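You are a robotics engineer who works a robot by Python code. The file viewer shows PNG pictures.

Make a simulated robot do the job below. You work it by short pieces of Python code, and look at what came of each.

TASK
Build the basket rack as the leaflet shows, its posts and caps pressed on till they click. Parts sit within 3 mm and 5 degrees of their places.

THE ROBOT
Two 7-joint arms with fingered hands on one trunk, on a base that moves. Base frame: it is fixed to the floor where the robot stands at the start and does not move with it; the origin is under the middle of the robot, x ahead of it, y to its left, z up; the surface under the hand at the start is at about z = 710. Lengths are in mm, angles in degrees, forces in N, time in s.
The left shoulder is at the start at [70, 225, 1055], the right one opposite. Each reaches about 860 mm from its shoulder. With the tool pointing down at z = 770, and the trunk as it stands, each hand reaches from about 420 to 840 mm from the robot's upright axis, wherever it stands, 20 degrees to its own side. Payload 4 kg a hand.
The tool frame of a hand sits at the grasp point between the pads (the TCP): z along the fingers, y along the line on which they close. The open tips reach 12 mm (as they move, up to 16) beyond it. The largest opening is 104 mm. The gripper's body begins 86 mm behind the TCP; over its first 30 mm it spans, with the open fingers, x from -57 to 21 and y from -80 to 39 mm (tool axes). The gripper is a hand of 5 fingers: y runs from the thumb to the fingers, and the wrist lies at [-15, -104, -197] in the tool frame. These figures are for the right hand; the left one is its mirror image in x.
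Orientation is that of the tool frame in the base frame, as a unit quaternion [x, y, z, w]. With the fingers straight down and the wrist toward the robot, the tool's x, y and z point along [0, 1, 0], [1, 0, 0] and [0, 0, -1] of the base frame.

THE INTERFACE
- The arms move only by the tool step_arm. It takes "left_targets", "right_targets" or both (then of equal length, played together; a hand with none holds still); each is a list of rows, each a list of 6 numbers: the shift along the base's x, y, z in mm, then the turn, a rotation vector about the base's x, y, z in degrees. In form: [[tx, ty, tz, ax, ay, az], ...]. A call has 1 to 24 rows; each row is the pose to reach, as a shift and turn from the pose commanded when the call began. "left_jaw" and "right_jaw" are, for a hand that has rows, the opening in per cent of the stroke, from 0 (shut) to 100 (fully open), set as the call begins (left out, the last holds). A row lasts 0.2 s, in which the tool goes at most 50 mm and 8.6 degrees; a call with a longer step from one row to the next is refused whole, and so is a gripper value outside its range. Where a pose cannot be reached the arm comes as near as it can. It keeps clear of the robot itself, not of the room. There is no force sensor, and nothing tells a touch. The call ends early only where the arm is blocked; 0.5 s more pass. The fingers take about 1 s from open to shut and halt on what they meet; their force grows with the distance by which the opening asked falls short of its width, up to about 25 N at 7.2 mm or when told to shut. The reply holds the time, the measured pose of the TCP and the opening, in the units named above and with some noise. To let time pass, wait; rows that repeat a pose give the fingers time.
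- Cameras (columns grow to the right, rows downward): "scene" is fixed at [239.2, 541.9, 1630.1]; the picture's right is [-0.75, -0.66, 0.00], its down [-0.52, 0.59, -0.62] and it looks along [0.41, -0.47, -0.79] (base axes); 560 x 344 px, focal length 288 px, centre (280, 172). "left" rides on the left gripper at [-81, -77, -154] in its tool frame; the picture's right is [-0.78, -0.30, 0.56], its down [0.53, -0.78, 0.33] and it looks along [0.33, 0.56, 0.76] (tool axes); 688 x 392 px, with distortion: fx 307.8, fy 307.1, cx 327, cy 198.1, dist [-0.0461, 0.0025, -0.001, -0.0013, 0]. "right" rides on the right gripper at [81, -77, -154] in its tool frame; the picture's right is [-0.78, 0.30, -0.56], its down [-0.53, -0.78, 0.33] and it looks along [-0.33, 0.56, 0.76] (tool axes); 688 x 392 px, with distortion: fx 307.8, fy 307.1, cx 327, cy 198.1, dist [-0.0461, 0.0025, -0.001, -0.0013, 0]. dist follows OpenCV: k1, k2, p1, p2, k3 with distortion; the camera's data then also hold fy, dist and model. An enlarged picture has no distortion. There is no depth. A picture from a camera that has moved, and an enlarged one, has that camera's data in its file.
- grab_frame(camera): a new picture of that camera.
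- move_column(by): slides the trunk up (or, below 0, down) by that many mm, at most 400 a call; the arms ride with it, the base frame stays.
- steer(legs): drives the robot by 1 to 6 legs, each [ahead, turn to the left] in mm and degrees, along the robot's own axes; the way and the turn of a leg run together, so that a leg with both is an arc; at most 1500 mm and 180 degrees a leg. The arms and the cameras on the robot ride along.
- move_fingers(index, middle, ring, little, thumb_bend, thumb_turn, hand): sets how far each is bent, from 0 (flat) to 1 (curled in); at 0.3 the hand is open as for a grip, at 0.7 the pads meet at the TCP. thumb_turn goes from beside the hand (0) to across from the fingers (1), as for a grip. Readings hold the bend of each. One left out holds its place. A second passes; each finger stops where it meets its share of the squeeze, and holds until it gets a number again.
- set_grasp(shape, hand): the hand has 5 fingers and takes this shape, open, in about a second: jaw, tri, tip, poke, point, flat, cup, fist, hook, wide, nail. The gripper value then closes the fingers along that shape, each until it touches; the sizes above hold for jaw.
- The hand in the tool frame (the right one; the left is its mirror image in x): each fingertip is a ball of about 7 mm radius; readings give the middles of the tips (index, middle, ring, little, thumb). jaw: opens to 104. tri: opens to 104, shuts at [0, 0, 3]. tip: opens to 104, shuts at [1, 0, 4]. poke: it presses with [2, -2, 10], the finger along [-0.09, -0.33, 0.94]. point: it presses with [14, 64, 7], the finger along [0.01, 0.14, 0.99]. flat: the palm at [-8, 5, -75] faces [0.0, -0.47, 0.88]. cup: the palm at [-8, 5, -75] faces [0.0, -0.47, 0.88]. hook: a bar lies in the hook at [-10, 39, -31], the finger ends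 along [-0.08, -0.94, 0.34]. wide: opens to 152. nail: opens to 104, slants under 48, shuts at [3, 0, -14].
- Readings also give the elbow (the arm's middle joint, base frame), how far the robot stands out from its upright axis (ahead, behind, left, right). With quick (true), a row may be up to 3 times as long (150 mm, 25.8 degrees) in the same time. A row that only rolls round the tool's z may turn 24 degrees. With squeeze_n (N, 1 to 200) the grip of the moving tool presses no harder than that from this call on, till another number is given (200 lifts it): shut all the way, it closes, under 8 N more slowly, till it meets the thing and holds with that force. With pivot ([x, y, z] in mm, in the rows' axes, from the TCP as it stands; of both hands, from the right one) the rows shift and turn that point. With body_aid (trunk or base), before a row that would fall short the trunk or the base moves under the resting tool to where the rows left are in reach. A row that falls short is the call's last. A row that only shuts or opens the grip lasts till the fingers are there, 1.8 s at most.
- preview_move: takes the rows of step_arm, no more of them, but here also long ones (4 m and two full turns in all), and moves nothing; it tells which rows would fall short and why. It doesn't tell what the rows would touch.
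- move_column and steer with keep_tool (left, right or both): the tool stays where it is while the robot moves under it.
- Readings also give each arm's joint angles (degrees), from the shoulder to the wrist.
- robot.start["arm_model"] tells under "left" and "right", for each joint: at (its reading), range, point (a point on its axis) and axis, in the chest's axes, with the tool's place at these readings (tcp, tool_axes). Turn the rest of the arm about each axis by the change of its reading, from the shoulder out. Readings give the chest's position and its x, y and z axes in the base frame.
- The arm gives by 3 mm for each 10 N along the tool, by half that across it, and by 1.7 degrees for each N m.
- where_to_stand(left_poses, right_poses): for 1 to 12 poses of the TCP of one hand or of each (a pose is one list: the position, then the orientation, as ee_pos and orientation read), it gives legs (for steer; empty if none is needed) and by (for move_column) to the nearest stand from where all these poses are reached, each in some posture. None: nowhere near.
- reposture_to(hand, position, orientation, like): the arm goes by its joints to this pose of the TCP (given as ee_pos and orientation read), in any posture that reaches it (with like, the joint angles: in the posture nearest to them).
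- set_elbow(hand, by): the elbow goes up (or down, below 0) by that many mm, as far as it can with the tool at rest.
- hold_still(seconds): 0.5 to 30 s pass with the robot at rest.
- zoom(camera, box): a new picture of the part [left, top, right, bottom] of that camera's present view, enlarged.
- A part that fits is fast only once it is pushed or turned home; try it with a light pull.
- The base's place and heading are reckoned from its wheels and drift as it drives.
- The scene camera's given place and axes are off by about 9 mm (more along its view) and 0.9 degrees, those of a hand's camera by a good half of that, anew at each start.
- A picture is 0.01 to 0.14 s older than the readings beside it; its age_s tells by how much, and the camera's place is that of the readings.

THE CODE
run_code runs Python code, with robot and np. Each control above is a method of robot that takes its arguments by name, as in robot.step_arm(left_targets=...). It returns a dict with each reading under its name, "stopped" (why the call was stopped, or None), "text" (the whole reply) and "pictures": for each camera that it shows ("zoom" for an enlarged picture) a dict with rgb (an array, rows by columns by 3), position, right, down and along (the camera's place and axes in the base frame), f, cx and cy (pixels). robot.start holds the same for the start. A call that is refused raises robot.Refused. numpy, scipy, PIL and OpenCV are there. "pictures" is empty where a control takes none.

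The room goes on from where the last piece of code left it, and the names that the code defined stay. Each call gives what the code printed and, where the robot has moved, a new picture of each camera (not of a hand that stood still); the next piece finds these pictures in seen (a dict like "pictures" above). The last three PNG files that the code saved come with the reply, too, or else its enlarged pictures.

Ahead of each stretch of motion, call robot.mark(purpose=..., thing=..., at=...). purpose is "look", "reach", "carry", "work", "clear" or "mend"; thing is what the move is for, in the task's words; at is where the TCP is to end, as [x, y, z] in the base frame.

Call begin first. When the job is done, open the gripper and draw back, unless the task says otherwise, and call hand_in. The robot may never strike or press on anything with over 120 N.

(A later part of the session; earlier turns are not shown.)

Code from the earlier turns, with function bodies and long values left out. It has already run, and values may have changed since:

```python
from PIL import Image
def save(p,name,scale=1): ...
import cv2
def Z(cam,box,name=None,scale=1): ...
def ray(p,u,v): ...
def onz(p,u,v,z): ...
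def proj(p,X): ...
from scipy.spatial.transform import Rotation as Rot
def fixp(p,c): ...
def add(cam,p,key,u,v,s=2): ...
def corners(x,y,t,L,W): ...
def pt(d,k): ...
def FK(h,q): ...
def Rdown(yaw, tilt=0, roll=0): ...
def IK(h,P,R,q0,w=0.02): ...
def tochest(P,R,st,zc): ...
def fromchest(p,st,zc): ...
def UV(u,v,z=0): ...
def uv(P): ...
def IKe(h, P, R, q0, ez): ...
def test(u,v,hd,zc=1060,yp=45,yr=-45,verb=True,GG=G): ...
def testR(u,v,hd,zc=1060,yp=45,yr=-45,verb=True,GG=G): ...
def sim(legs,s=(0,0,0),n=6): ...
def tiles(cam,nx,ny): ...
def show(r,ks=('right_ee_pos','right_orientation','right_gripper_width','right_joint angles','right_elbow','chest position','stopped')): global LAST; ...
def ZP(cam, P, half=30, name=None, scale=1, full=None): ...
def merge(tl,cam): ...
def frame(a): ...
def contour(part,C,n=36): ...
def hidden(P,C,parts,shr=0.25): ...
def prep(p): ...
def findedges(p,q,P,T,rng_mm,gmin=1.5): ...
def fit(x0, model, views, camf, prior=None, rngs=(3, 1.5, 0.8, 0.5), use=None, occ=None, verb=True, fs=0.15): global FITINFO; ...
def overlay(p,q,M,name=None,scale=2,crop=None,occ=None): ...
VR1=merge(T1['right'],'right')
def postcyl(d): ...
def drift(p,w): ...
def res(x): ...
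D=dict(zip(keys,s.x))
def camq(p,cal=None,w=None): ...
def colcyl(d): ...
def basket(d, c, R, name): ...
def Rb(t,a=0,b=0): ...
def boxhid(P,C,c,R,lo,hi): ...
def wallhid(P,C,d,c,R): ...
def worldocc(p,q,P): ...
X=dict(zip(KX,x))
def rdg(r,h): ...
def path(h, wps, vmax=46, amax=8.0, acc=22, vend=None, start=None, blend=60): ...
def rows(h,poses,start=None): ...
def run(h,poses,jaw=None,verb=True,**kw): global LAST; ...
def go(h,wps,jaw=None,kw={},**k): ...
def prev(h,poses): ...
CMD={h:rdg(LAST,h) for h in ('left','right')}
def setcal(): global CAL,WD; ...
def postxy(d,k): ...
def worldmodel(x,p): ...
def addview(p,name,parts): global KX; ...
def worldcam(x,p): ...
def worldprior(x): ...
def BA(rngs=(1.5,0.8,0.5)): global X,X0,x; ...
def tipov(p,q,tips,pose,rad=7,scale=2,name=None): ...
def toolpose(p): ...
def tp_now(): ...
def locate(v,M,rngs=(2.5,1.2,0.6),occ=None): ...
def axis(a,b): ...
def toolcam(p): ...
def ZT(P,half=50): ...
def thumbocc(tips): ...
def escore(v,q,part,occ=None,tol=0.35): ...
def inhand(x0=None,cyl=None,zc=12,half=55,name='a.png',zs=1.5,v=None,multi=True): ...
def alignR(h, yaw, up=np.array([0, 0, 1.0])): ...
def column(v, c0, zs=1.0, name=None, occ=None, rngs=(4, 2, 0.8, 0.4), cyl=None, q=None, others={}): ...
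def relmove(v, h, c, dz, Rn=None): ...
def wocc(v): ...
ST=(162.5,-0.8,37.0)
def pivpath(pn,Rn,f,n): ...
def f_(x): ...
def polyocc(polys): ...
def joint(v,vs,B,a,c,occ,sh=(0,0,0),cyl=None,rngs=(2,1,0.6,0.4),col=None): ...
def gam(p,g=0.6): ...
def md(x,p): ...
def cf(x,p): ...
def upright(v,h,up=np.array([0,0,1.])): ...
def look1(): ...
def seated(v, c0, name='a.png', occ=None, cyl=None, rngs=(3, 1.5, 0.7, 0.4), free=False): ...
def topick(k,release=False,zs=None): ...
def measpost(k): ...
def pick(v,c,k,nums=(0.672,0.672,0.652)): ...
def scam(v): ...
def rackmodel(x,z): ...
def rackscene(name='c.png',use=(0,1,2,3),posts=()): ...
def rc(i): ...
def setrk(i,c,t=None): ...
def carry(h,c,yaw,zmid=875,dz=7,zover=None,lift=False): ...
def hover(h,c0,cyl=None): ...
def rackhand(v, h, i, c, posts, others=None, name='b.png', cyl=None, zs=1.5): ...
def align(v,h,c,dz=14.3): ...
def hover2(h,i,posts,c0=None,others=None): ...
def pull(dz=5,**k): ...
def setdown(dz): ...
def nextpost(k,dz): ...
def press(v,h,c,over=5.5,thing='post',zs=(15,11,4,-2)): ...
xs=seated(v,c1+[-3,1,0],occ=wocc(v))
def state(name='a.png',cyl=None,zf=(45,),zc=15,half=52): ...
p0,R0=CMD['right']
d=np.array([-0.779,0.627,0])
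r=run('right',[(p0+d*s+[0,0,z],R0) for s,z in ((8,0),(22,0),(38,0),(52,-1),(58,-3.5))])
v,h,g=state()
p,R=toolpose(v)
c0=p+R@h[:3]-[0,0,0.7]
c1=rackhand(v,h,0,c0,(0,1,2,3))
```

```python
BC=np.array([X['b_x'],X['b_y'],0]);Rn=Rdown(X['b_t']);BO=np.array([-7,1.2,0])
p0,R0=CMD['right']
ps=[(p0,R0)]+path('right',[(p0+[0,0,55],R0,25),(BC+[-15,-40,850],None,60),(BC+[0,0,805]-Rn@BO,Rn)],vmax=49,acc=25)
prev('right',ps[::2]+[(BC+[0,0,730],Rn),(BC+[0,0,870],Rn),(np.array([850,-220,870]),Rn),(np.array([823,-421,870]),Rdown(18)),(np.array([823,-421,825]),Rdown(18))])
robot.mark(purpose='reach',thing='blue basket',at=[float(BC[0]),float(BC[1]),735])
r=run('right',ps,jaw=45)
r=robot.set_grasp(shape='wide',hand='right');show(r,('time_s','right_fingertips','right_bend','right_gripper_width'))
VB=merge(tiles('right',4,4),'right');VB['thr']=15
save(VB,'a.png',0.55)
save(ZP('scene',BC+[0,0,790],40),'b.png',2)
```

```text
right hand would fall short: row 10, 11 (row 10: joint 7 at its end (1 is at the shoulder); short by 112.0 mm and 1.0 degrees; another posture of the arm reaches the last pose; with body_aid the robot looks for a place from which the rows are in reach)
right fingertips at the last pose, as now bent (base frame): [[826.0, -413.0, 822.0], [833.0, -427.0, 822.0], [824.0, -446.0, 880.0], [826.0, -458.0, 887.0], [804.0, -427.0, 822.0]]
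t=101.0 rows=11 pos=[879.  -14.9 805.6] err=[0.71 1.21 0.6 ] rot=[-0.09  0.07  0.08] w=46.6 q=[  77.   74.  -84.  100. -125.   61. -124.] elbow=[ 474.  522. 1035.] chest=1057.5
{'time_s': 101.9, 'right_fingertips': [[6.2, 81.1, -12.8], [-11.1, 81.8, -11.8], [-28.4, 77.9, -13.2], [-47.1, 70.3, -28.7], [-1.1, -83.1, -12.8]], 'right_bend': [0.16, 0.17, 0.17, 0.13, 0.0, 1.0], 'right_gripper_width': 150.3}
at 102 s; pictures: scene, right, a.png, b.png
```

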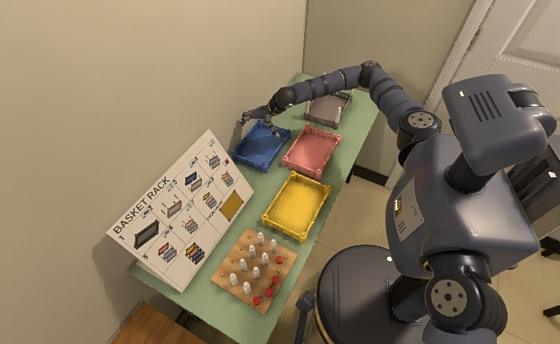

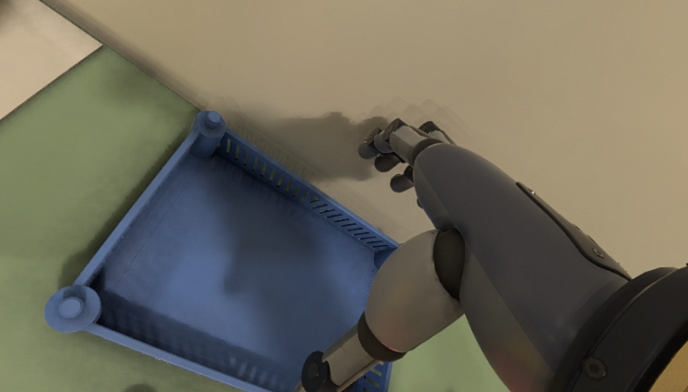

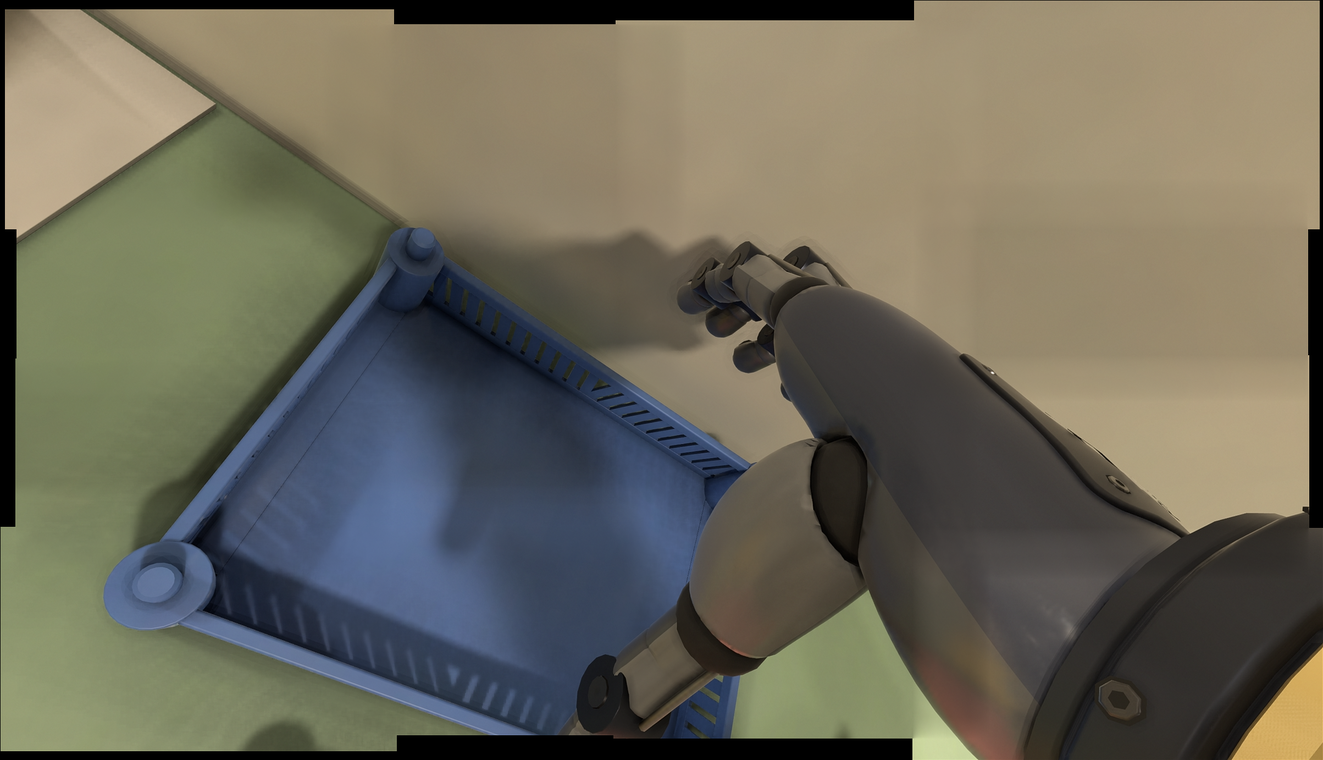

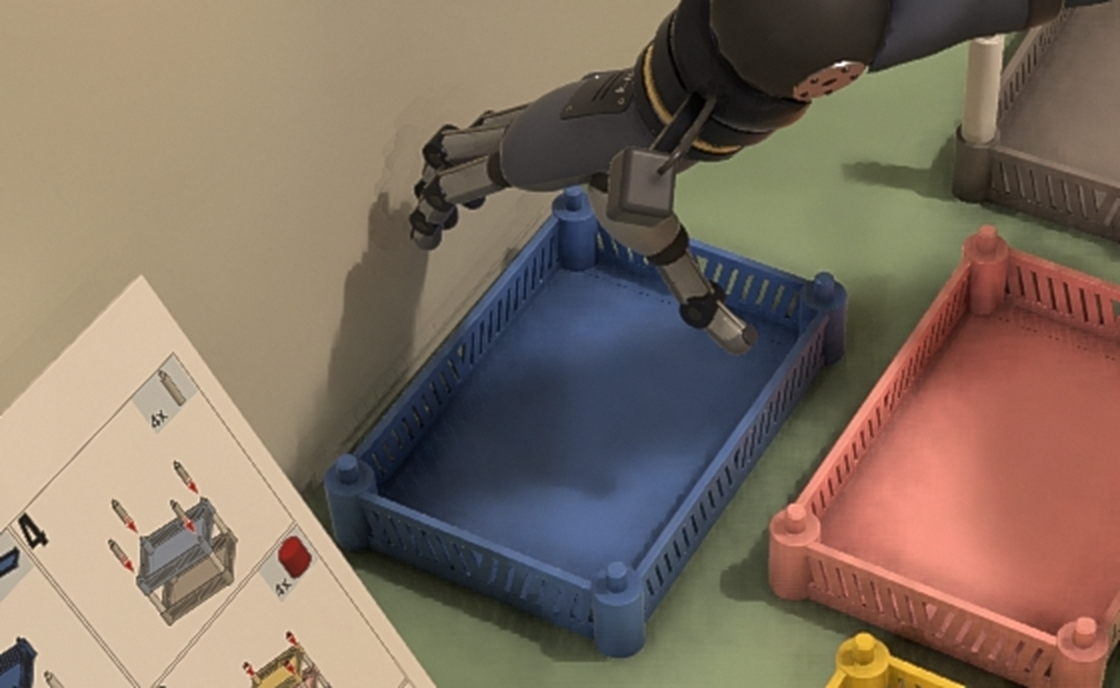

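```python
va=ZT([0,75,-35],40);save(va,'a.png',2);vt=ZT([0,-70,-25],60);save(vt,'b.png',2)
ZC=1056
def scan(P,R,qs,zc=ZC,ezs=(-200,-130,-60,0,60,130)):
    pc,Rc=tochest(P,R,ST,zc)
    for ez in ezs:
        q,e,m=IKe('right',pc,Rc,np.array(qs,float),ez);pts=FK('right',q)[2]
        print('  ez',ez,'e',round(e,1),'m',round(m),q.round(),'elbow',uv(fromchest(pts[3],ST,zc)).round())
print('rack, present branch');scan([823,-421,840],Rdown(18),[85,115,-95,95,-100,50,-160])
print('rack, other branch');scan([823,-421,840],Rdown(18),[85,115,-95,95,80,-50,0])
print('blue, other');scan([881,-22,735],Rdown(16),[77,74,-84,100,55,-61,56],ezs=(-60,0))
```

```text
rack, present branch
  ez -200 e 43.1 m 1 [  60.  122.  -84.   98.  -90.   31. -171.] elbow [ 544.  291. 1136.]
  ez -130 e 43.1 m 1 [  60.  122.  -84.   98.  -90.   31. -171.] elbow [ 544.  292. 1137.]
  ez -60 e 43.1 m 1 [  60.  122.  -84.   98.  -90.   31. -171.] elbow [ 543.  292. 1137.]
  ez 0 e 43.1 m 1 [  60.  122.  -84.   98.  -90.   31. -171.] elbow [ 544.  292. 1137.]
  ez 60 e 43.1 m 1 [  60.  122.  -84.   98.  -90.   30. -171.] elbow [ 543.  292. 1137.]
  ez 130 e 43.1 m 1 [  60.  122.  -84.   98.  -90.   31. -171.] elbow [ 544.  291. 1136.]
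rack, other branch
  ez -200 e 0.0 m 22 [ 146.  125. -107.   85.   70.  -82.  -22.] elbow [519. 329. 910.]
  ez -130 e 0.0 m 24 [ 136.  123. -105.   85.   76.  -76.  -20.] elbow [530. 314. 934.]
  ez -60 e 0.0 m 26 [ 112.  121. -100.   85.   89.  -63.  -18.] elbow [548. 292. 996.]
  ez 0 e 0.0 m 28 [ 90. 119. -93.  85. 102. -51. -20.] elbow [ 553.  288. 1056.]
  ez 60 e 0.0 m 28 [ 66. 119. -86.  85. 119. -40. -26.] elbow [ 548.  299. 1116.]
  ez 130 e 0.0 m 25 [ 46. 121. -80.  85. 139. -31. -37.] elbow [ 536.  321. 1163.]
blue, other
  ez -60 e 0.0 m 47 [ 57.  72. -71.  97.  47. -55.  58.] elbow [469. 521. 996.]
  ez 0 e 0.0 m 29 [  94.   71. -118.   97.   51.  -46.   69.] elbow [ 460.  539. 1056.]
at 102 s; pictures: a.png, b.png
```

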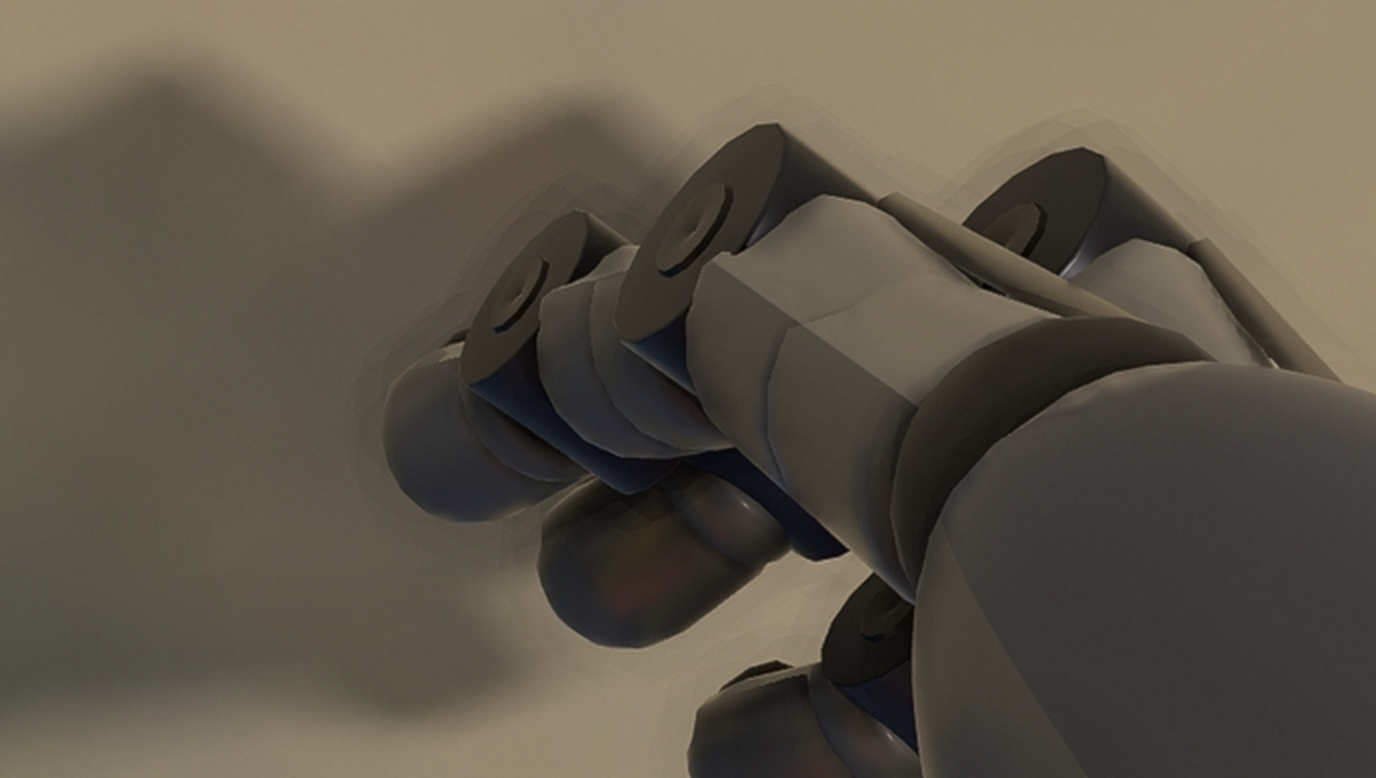

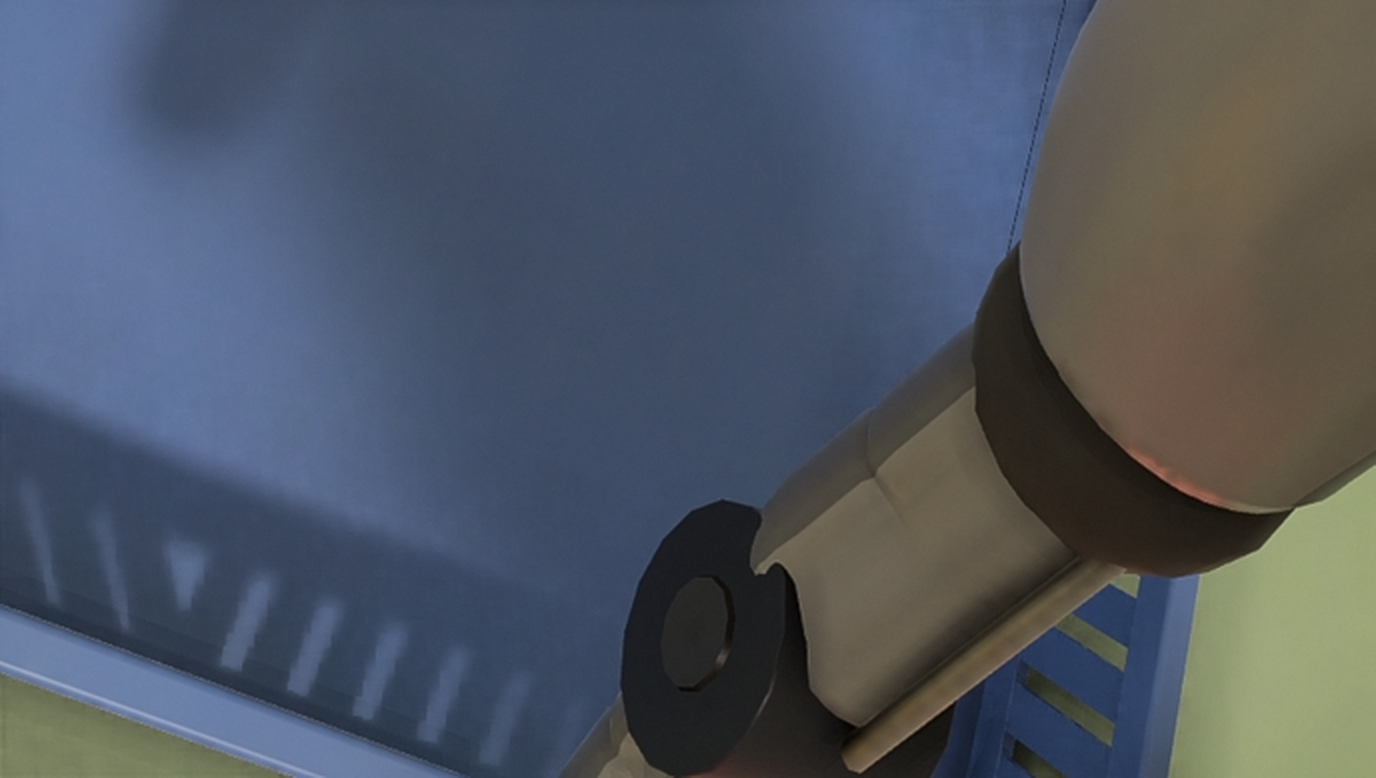

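```python
def onx(v,u,w,x0):
    o,d=ray(toolcam(v),u,w);return o+d*(x0-o[0])/d[0]+[2.9,-1.2,0]
print('DIP',onx(va,519/2,293/2,11),'PIP',onx(va,694/2,228/2,12),'thumb IP',onx(vt,697/2,633/2,5.5))
# same for the hand at bend 0.3 (picture at the stand)
print('0.3 DIP',onx(VR1,1195,297,13.6),'PIP',onx(VR1,1253,280,14.6))
def rackfit(vs,x0,z0,ks,occ=None,rngs=(3,1.5,0.7,0.4)):
    md=lambda x,p:{k:b for k,b in rackmodel(x,x[3]).items() if k[1] in ks}
    o=lambda p,q,P:wallhid(P,q['position'],X,np.array([x0[0],x0[1],z0]),Rb(x0[2]))
    xx=fit(np.r_[x0,z0],md,vs,lambda x,p:camq(p),lambda x:np.r_[(x[3]-z0)*0.1],rngs=rngs,occ=o)
    return xx,md(xx,None)
xb,M=rackfit([VB],[X['b_x'],X['b_y'],X['b_t']],711,(0,3));print(xb)
overlay(VB,camq(VB),M,'a.png',1,200)
# plan view of the near wall at rim height
q=camq(VB);c=np.r_[xb[:2],xb[3]];Rk=Rb(xb[2])
uu,vv=np.meshgrid(np.arange(-130,-30,0.1),np.arange(-50,-95,-0.1))
P=c+np.stack([uu,vv,np.full_like(uu,X['hc']-1)],-1).reshape(-1,3)@Rk.T
m=proj(q,P).reshape(*uu.shape,2).astype(np.float32);im=cv2.remap(VB['rgb'],m[...,0],m[...,1],cv2.INTER_CUBIC)
for y in (-70,-75,-80,-85): cv2.line(im,(900,int((-50-y)*10)),(1000,int((-50-y)*10)),(255,255,0),1)
Image.fromarray(im).save('b.png')
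```

```text
DIP [ 13.9   78.61 -28.99] PIP [ 14.9   68.76 -49.66] thumb IP [  8.4  -65.66 -31.35]
0.3 DIP [ 16.5  272.94  77.71] PIP [ 17.5  217.31  21.75]
n 174 med|r| mm 0.086 inl 0.97
[879.68 -21.49  16.06 711.32]
at 102 s; pictures: a.png, b.png
```

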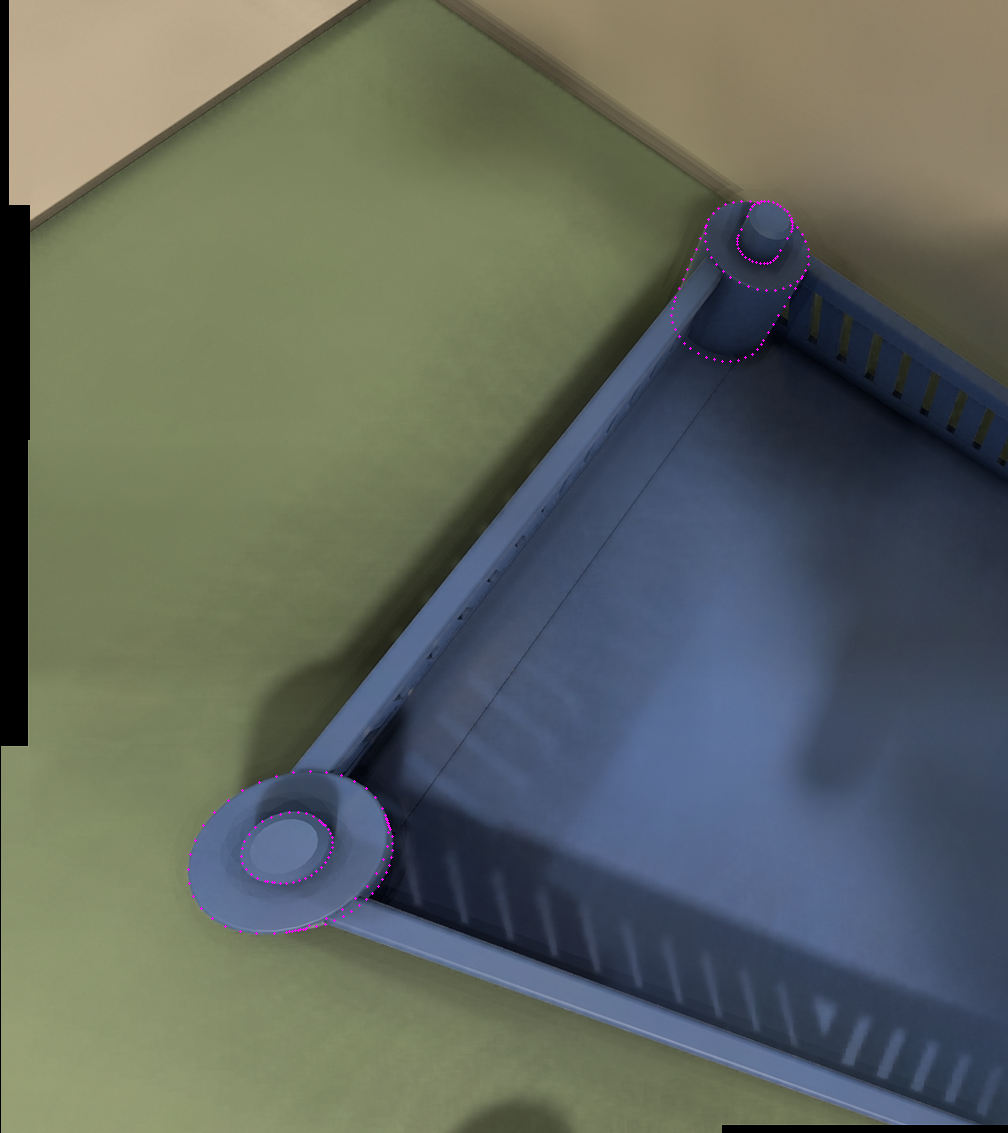

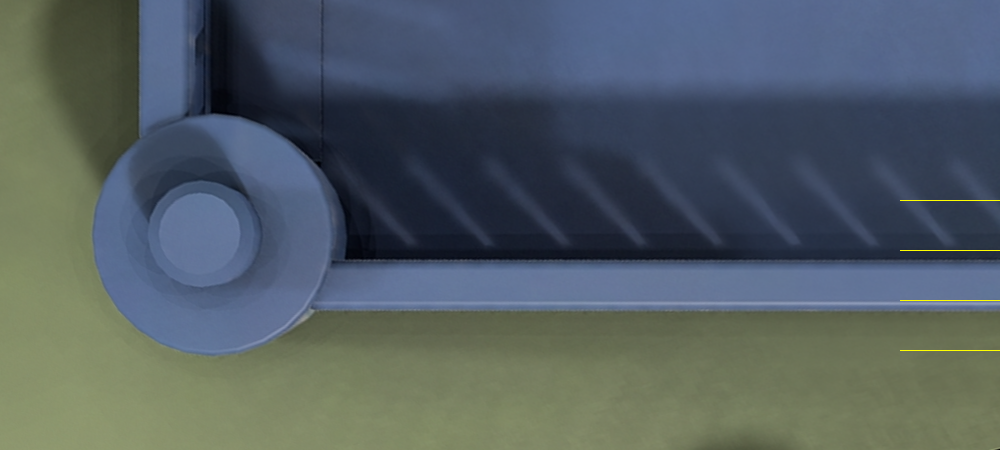

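```python
HP=np.array([[0,0,0],[6,94,-12],[-47,78,-28],[0,-92,-12],[100,-95,-160],[-15,-104,-197.]])
def swing(qa,qb,zc=1057):
    out=[]
    for t in np.linspace(0,1,21):
        p,R,pts=FK('right',np.array(qa)*(1-t)+np.array(qb)*t);out.append(uv(fromchest(p+HP@R.T,ST,zc)))
    o=np.array(out);print('u',o[...,0].min().round(),o[...,0].max().round(),'v',o[...,1].min().round(),o[...,1].max().round(),'z',o[...,2].min().round(),o[...,2].max().round());return o
q0=np.array(LAST['right_joint angles'])
for P in (UV(250,700,880),UV(260,730,870),UV(245,840,850)):
    pc,Rc=tochest(P,Rdown(16),ST,1057);qa,e=IK('right',pc,Rc,q0);qb=qa*[1,1,1,1,1,-1,1]+[0,0,0,0,180,0,180]
    print(P,qa.round(),qb.round());o=swing(qa,qb);print(o[::4,0].round().tolist())
```

```text
[740.41 -65.48 880.  ] [  82.   94.  -78.  133. -119.   75. -116.] [ 82.  94. -78. 133.  61. -75.  64.]
u 27.0 295.0 v 571.0 837.0 z 875.0 1166.0
[[250.0, 700.0, 880.0], [93.0, 645.0, 947.0], [60.0, 680.0, 1079.0], [134.0, 773.0, 1101.0], [213.0, 796.0, 994.0], [250.0, 700.0, 880.0]]
[771.97 -67.59 870.  ] [  81.   92.  -79.  127. -120.   71. -120.] [ 81.  92. -79. 127.  60. -71.  60.]
u 44.0 306.0 v 609.0 869.0 z 868.0 1155.0
[[260.0, 730.0, 870.0], [105.0, 686.0, 939.0], [78.0, 726.0, 1067.0], [156.0, 813.0, 1086.0], [234.0, 827.0, 980.0], [260.0, 730.0, 870.0]]
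[874.63 -25.35 850.  ] [  81.   77.  -81.  103. -121.   66. -127.] [ 81.  77. -81. 103.  59. -66.  53.]
u 46.0 310.0 v 724.0 982.0 z 850.0 1137.0
[[245.0, 840.0, 850.0], [94.0, 817.0, 925.0], [78.0, 863.0, 1049.0], [167.0, 937.0, 1063.0], [241.0, 939.0, 956.0], [245.0, 840.0, 850.0]]
at 102 s; pictures: none, as the robot has not moved
```

```python
Pf=UV(270,725,870);Rn=Rdown(xb[2])
go('right',[(Pf,Rn)],jaw=62,vmax=49,acc=25)
qa=np.array(LAST['right_joint angles']);qb=qa*[1,1,1,1,1,-1,1]+[0,0,0,0,180,0,180]
r=robot.reposture_to(hand='right',position=[float(a) for a in Pf],orientation=[float(a) for a in Rot.from_matrix(Rn).as_quat()],like=[float(a) for a in qb])
show(r,('time_s','right_ee_pos','right_orientation','right_joint angles','right_elbow','right_gripper_width','chest position','stopped'))
CMD['right']=(Pf,Rn)
```

```text
t=103.2 rows=4 pos=[769.1 -77.5 869.7] err=[-0.55  1.03 -0.3 ] rot=[ 0.09 -0.07 -0.05] w=100.9 q=[  80.   94.  -78.  128. -119.   70. -121.] elbow=[ 531.  427. 1058.] chest=1053.0
{'time_s': 108.2, 'right_ee_pos': [769.0, -78.5, 870.8], 'right_orientation': [0.603, 0.798, 0.002, -0.001], 'right_joint angles': [76.7, 94.7, -74.1, 127.2, 61.5, -70.3, 59.0], 'right_elbow': [550.2, -404.8, 1059.6], 'right_gripper_width': 95.3, 'chest position': [161.9, -0.2, 1050.7], 'stopped': None}
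at 108 s; pictures: scene, right
```

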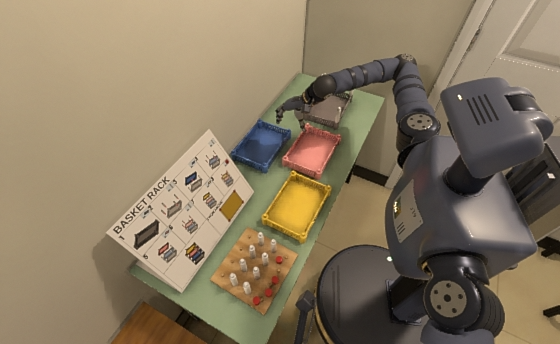

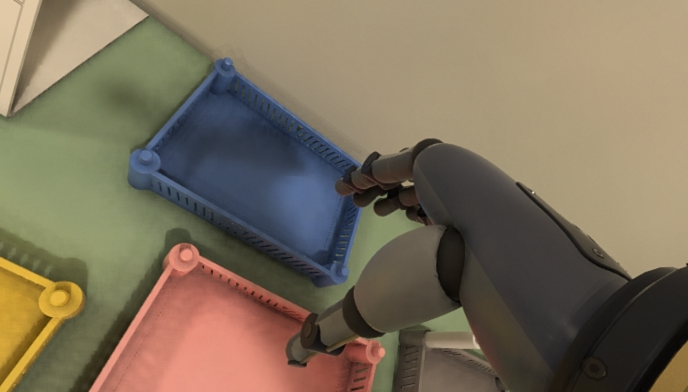

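```python
tgt=np.r_[xb[:2],733]-Rn@BO+[0.5,-0.5,0]
prev('right',[(tgt+[0,0,60],Rn),(tgt,Rn),(tgt+[0,0,140],Rn),(np.array([850,-220,870]),Rn),(np.array([823,-421,870]),Rdown(18)),(np.array([823,-421,825]),Rdown(18))])
r=go('right',[(tgt+[0,0,70],None,45),(tgt,Rn)],vmax=45,acc=22,vend=14)
save(robot.grab_frame(camera='right')['pictures']['right'],'a.png',1.5)
r=run('right',[CMD['right']],jaw=88);show(r,('right_fingertips','right_bend','right_gripper_width'))
save(ZT([0,70,-10],45),'b.png',1.5);save(ZP('scene',tgt+[0,0,20],35),'c.png',2)
```

```text
every row is in reach
right fingertips at the last pose, as now bent (base frame): [[873.0, -399.0, 821.0], [879.0, -414.0, 821.0], [884.0, -431.0, 825.0], [888.0, -445.0, 842.0], [771.0, -438.0, 822.0]]
t=109.9 rows=6 pos=[877.2 -15.1 732.9] err=[ 0.11  0.5  -0.1 ] rot=[ 0.23  0.11 -0.05] w=95.3 q=[ 67.  72. -83.  98.  48. -54.  62.] elbow=[ 464.  525. 1007.] chest=1051.2
t=111.5 rows=1 pos=[876.7 -15.8 734.6] err=[-0.39 -0.2   1.6 ] rot=[ 0.34 -0.69 -0.12] w=137.5 q=[ 67.  72. -83.  98.  47. -54.  62.] elbow=[ 467.  527. 1008.] chest=1051.2
{'right_fingertips': [[6.2, 71.3, -5.8], [-11.2, 70.3, -4.2], [-26.8, 73.9, -9.3], [-44.1, 67.0, -26.7], [-3.3, -63.2, -1.1]], 'right_bend': [0.22, 0.24, 0.2, 0.16, 0.15, 1.0], 'right_gripper_width': 137.5}
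at 112 s; pictures: scene, right, a.png, b.png, c.png
```

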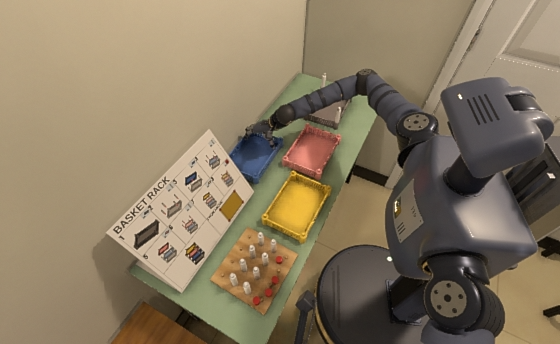

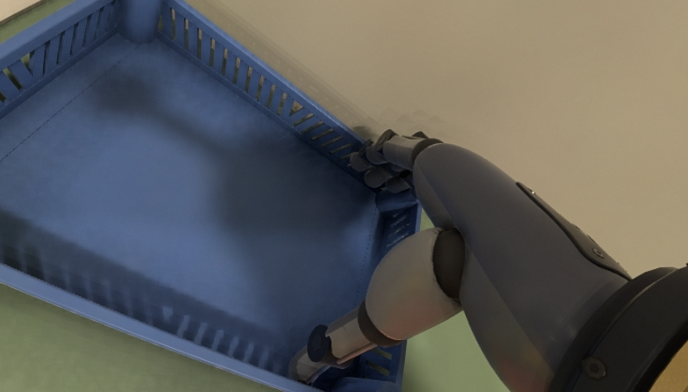

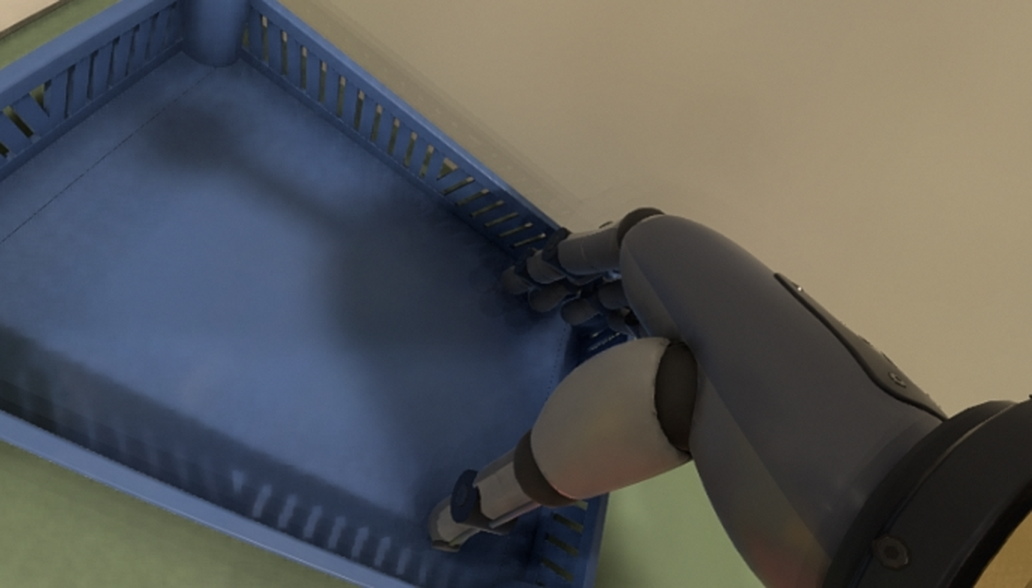

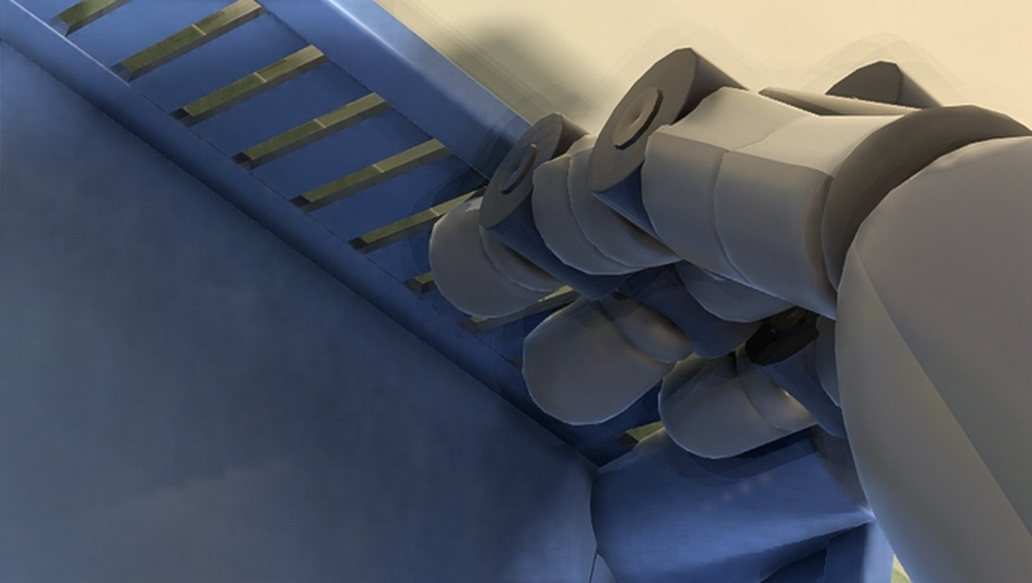

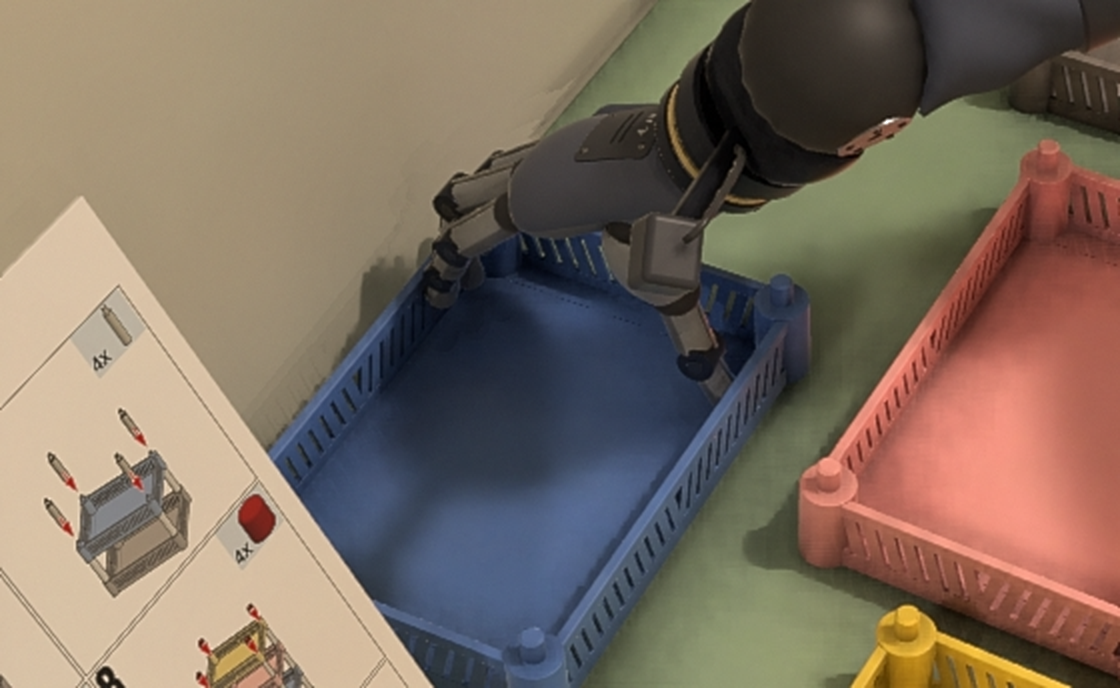

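```python
vs=ZP('scene',np.r_[xb[:2],740],45);qs=camq(vs)
M={**basket(X,np.array([xb[0],xb[1],711]),Rb(xb[2]),'b'),**basket(X,np.array([X['p_x'],X['p_y'],711]),Rb(X['p_t']),'p')}
im=overlay(vs,qs,M,None,2)
p,R=rdg(LAST,'right')
for t in LAST['right_fingertips']: cv2.circle(im,tuple(int(a) for a in proj(qs,p+R@np.array(t))[0]*2),5,(0,255,0),1)
Image.fromarray(im).save('a.png')
print(LAST['text'])
```

```text
time_s: 111.5
left_ee_pos: [304.0, 554.6, 968.5]
left_orientation: [0.446, 0.895, 0.0, 0.0]
left_gripper_width: 103.7
left_shape: jaw
left_bend: [0.3, 0.3, 0.3, 0.3, 0.3, 0.97]
left_fingertips: [[-6.7, 58.3, 2.8], [10.5, 58.9, 3.7], [27.4, 60.5, -0.6], [43.5, 57.2, -19.3], [0.5, -59.5, 2.0]]
left_joint angles: [39.1, 64.5, -2.4, 124.8, 68.6, -104.2, 33.2]
left_elbow: [-14.4, 520.5, 955.1]
right_ee_pos: [876.7, -15.8, 734.6]
right_orientation: [0.602, 0.798, 0.006, 0.003]
right_gripper_width: 137.5
right_shape: wide
right_bend: [0.22, 0.24, 0.2, 0.16, 0.15, 1.0]
right_fingertips: [[6.2, 71.3, -5.8], [-11.2, 70.3, -4.2], [-26.8, 73.9, -9.3], [-44.1, 67.0, -26.7], [-3.3, -63.2, -1.1]]
right_joint angles: [66.6, 72.4, -82.7, 98.1, 46.9, -53.7, 62.4]
right_elbow: [627.8, -319.5, 1008.0]
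right joints allow a turn about the tool's z of: [150.0, -130.0]
trunk travel left (down, up): [-549.0, 391.0]
robot x, y, heading: [163.5, -0.9, 37.0]
stands out: [642.0, 270.0, 602.0, 599.0]
chest position: [161.6, -0.3, 1051.2]
chest axes: [[0.7986, 0.6019, 0.0002], [-0.6019, 0.7986, -0.0002], [-0.0003, 0.0, 1.0]]
at 112 s; pictures: a.png
```

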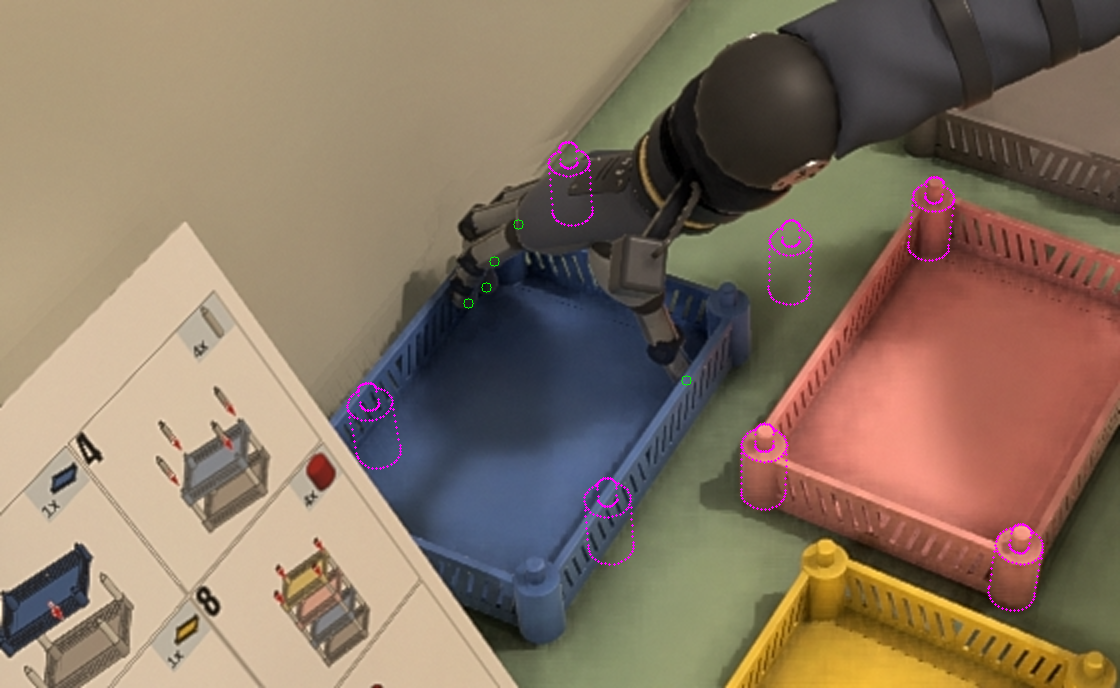

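```python
f=robot.grab_frame(camera='right')['pictures']['right'];q=toolcam(f);R=Rdown(16.06)
for nm,P in (('after reposture',np.array([769,-78.5,870.8])),):
    print(nm,[proj(q,R.T@(np.r_[c,762]-P))[0].round() for c in corners(*xb[:3],X['L'],X['W'])])
a=onz(qs,535/2,566/2,763);b=onz(qs,728/2,292/2,763);print(a,b,np.linalg.norm(a-b),uv(a),uv(b),corners(*xb[:3],X['L'],X['W']))
print([ (p.round(1)) for p,R in path('right',[(tgt+[0,0,70],None,45),(tgt,Rn)],vmax=45,acc=22,vend=14,start=(Pf,Rn))])
save(Z('scene',[180,110,280,200]),'a.png',2)
```

```text
after reposture [array([147., 155.]), array([345., 272.]), array([374., 171.]), array([229.,  61.])]
[766.49 125.24 763.  ] [827.85 -82.   763.  ] 216.13780989580445 [ 72.01 773.3  763.  ] [288.03 780.45 763.  ] [[ 779.05   62.62]
 [ 839.16 -146.24]
 [ 980.32 -105.6 ]
 [ 920.2   103.25]]
[array([786.1, -68.9, 859.7]), array([819.1, -49.6, 839.2]), array([852.4, -30.1, 817.4]), array([874.3, -17.3, 782. ]), array([877.1, -15.6, 746.8]), array([877.1, -15.6, 733. ])]
at 112 s; pictures: a.png
```

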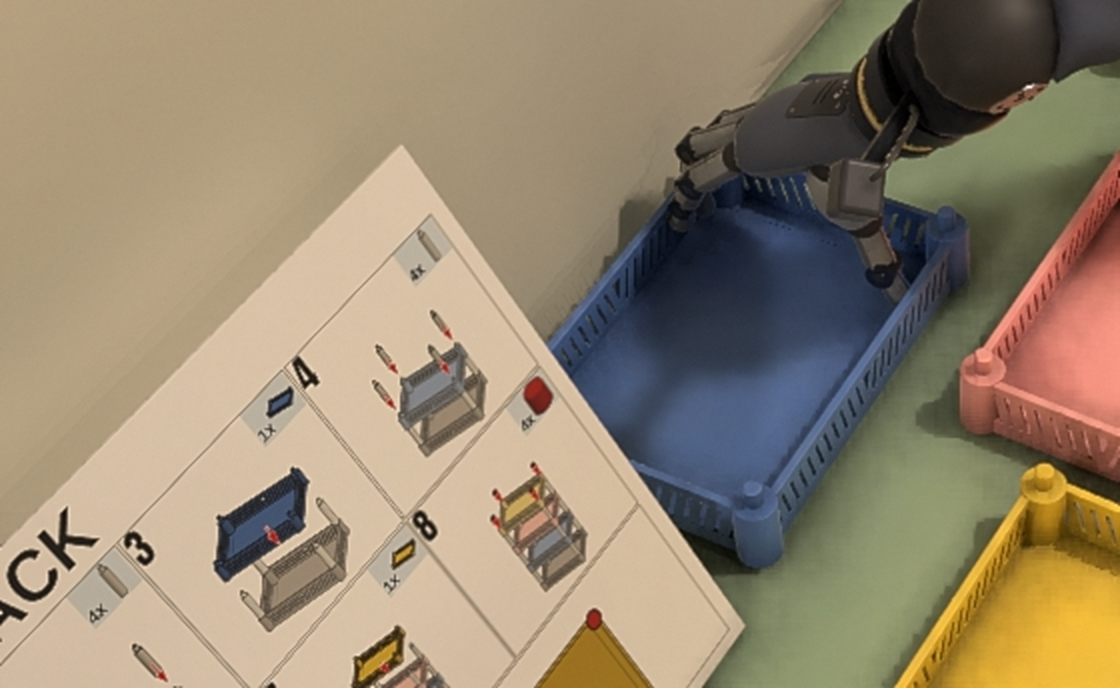

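```python
vs=Z('scene',[205,125,298,182]);vs['cam']='scene';vs['thr']=0
print('leaflet corner',onz(camq(vs),*proj(camq(vs),pt(D,('t',0)))[0],712),proj(camq(Z('scene',[180,110,280,200])|{'cam':'scene'}),pt(D,('t',0)))*2)
robot.mark(purpose='mend',thing='blue basket',at=[865,48,733])
p0,R0=CMD['right'];ub=Rb(16.3)[:,0]
r=run('right',[(p0,R0),(p0,R0),(p0-ub*14,R0),(p0-ub*44,R0),(p0-ub*62,R0)],jaw=66)
VB=merge(tiles('right',4,4),'right');VB['thr']=15
xb2,M=rackfit([VB],[867,42,16.3],711,(0,3),rngs=(5,3,1.5,0.7,0.4));print(xb2)
overlay(VB,camq(VB),M,'a.png',0.8,300)
p,R=toolpose(VB);print('centre in tool',R.T@(np.r_[xb2[:2],xb2[3]]-p))
```

```text
leaflet corner [739.29 162.01 712.  ] [[744.23 623.16]]
t=113.0 rows=5 pos=[859.9  44.9 733.4] err=[0.21 0.99 0.4 ] rot=[ 0.25 -0.05 -0.21] w=95.8 q=[ 67.  64. -82.  98.  44. -61.  67.] elbow=[435. 555. 988.] chest=1051.2
n 173 med|r| mm 0.083 inl 0.98
[867.23  43.05  16.7  712.53]
centre in tool [-3.26  7.3  21.2 ]
at 113 s; pictures: scene, right, a.png
```

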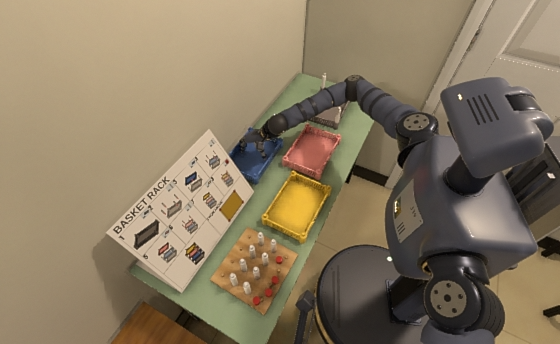

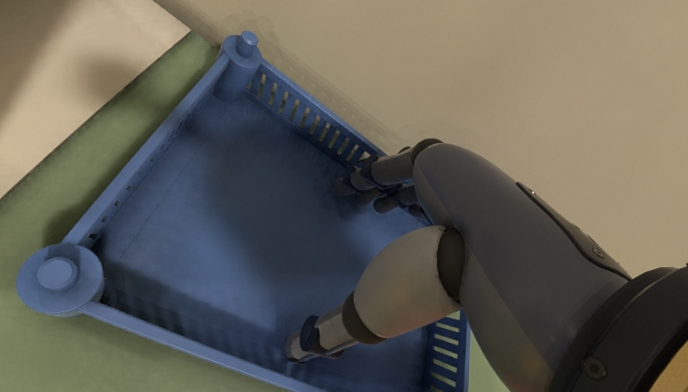

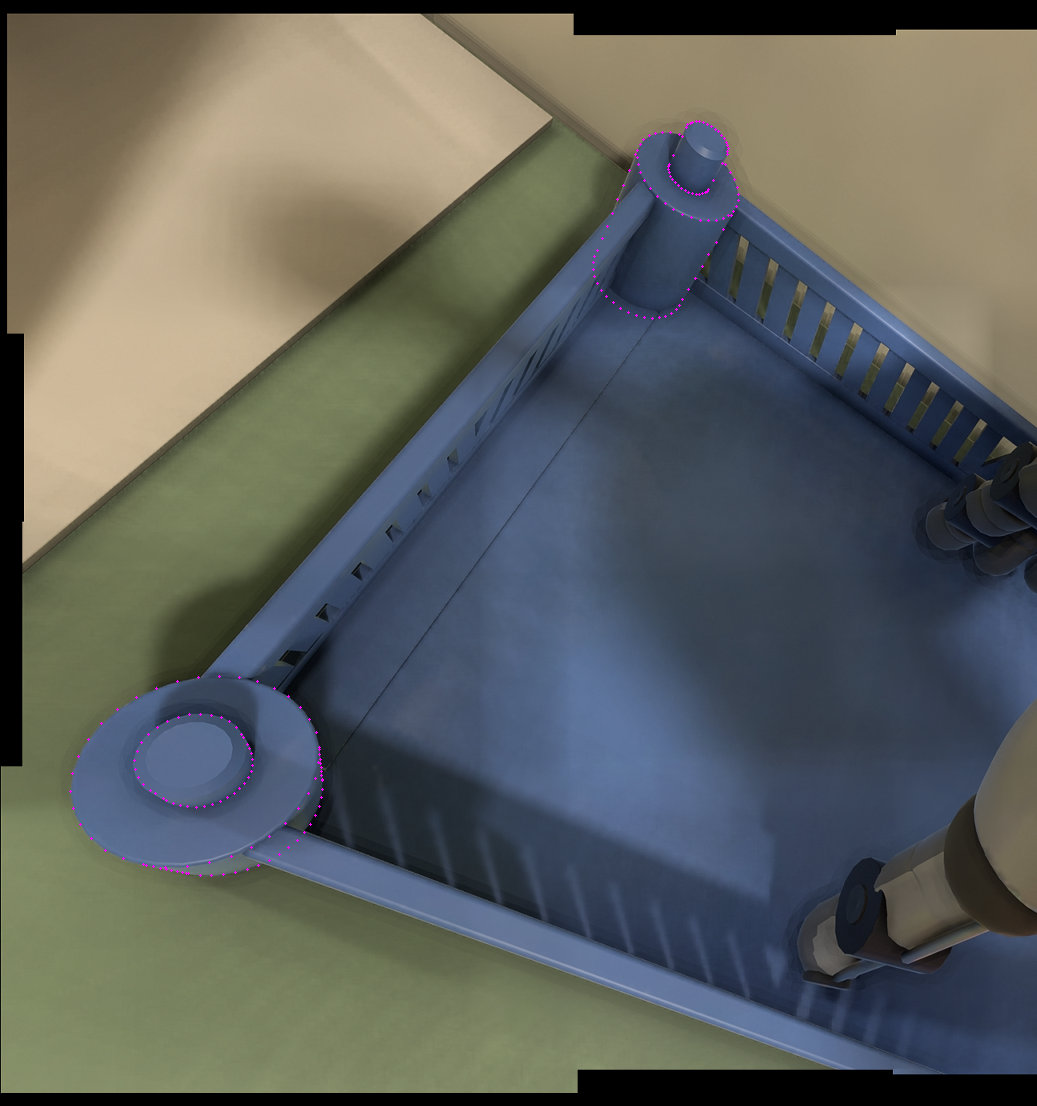

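```python
_contour=globals().get('_contour',contour);_hidden=globals().get('_hidden',hidden)
def contour(part,C,n=36):
    if isinstance(part[0],str):
        P=[];T=[]
        for A,B,m in part[1]:
            P.append(A+np.outer((np.arange(m)+.5)/m,B-A));T.append(np.tile((B-A)/np.linalg.norm(B-A),(m,1)))
        return np.vstack(P),np.vstack(T)
    return _contour(part,C,n)
def hidden(P,C,parts,shr=0.25): return _hidden(P,C,[p for p in parts if not isinstance(p[0],str)],shr)
WL=dict(i=2.55,o=7.55,h=X['hc']-1.0)
def bmodel(c,R,wl=None):
    wl=wl or WL;M=basket(X,c,R,'k');L,W=X['L']/2,X['W']/2;h=wl['h'];f=lambda *a:c+R@np.array(a)
    M={k:b for k,b in M.items() if k[1] in (0,3)}
    M['near']=('l',[(f(-L+14,-W-o,h),f(10,-W-o,h),20) for o in (wl['i'],wl['o'])])
    M['far']=('l',[(f(-L+20,W+wl['o'],h),f(-15,W+wl['o'],h),20)])
    M['left']=('l',[(f(-L-wl['o'],-W+14,h),f(-L-wl['o'],W-14,h),20)])
    return M
RT0=np.array([[-1,0,0],[0,1,0],[0,0,-1.]])
def bpose(x): return x[:3],Rot.from_rotvec(np.radians(x[3:6])).as_matrix()@RT0
def leftview():
    v=merge([Z('right',[a,b,a+200,b+114]) for a in (0,150) for b in (0,93,186,278)],'right');v['thr']=3;return v
def inhandB(x0,v=None,name='a.png',rngs=(4,2,1,0.5,0.3),freewl=False):
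    v=v or leftview();q=toolcam(v);x0=np.array(x0,float)
    def md(x,p): return bmodel(*bpose(x),dict(i=x[6],o=x[7],h=x[8]) if freewl else None)
    if freewl: x0=np.r_[x0,WL['i'],WL['o'],WL['h']]
    for rg in rngs:
        c,R=bpose(x0)
        def occ(p,q_,P):
            hh=((P-c)@R)[:,2];return wallhid(P,q_['position'],X,c,R)&(hh<X['hc']-3)
        x0=fit(x0,md,[v],lambda x,p:q,None,rngs=(rg,),occ=occ,verb=rg==rngs[-1])
    if name: overlay(v,q,md(x0,v),name,0.8,150,occ)
    print('basket in hand',x0);return v,x0
p,R=toolpose(VB);hb=np.r_[R.T@(np.r_[xb2[:2],xb2[3]]-p),np.degrees(Rot.from_matrix(R.T@Rb(xb2[2])@RT0.T).as_rotvec())];print(hb)
v,xw=inhandB(hb,rngs=(1.5,0.8,0.4),freewl=True,name='b.png');WL.update(i=xw[6],o=xw[7],h=xw[8])
p0,R0=CMD['right'];R1=Rdown(16.7);d=R0@np.array([4,2,0.])
r=run('right',[(p0+d,R1)]*3,jaw=88);print(r['right_fingertips'])
v,hb1=inhandB([-7.3,5,21,0,0,0],name=None)
robot.mark(purpose='carry',thing='blue basket',at=[823,-421,840])
p0,R0=CMD['right']
r=run('right',[(p0+[0,0,z],R0) for z in (5,15)]);print(r['right_fingertips'])
v,hb2=inhandB(hb1)
```

```text
[-3.26  7.3  21.2   0.14 -0.12 -0.73]
n 249 med|r| mm 0.049 inl 0.99
basket in hand [-3.47  7.28 20.74  0.03 -0.4  -0.69  2.51  7.6  37.91]
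t=114.3 rows=3 pos=[861.9  49.  734.7] err=[1.39 0.69 1.7 ] rot=[ 0.32 -0.53 -0.28] w=136.2 q=[ 67.  64. -81.  98.  44. -60.  67.] elbow=[434. 556. 993.] chest=1052.6
[[5.8, 72.1, -6.4], [-11.1, 69.2, -3.9], [-27.5, 73.1, -9.4], [-43.1, 70.6, -30.5], [-1.2, -63.6, -2.4]]
n 244 med|r| mm 0.051 inl 1.0
basket in hand [-6.23  4.02 20.17  1.96 -0.47 -1.62]
t=116.0 rows=2 pos=[859.8  47.8 747.1] err=[-0.71 -0.51 -0.9 ] rot=[ 0.16  0.02 -0.12] w=140.3 q=[ 68.  64. -81.  99.  45. -62.  66.] elbow=[434. 555. 994.] chest=1051.0
[[6.3, 69.0, -4.6], [-11.1, 69.2, -3.9], [-27.5, 71.7, -8.7], [-43.1, 70.6, -30.5], [-0.2, -67.9, -2.9]]
n 71 med|r| mm 0.081 inl 0.86
basket in hand [-3.13  6.01 28.13  1.3   2.94 -2.52]
at 116 s; pictures: scene, right, b.png, a.png
```

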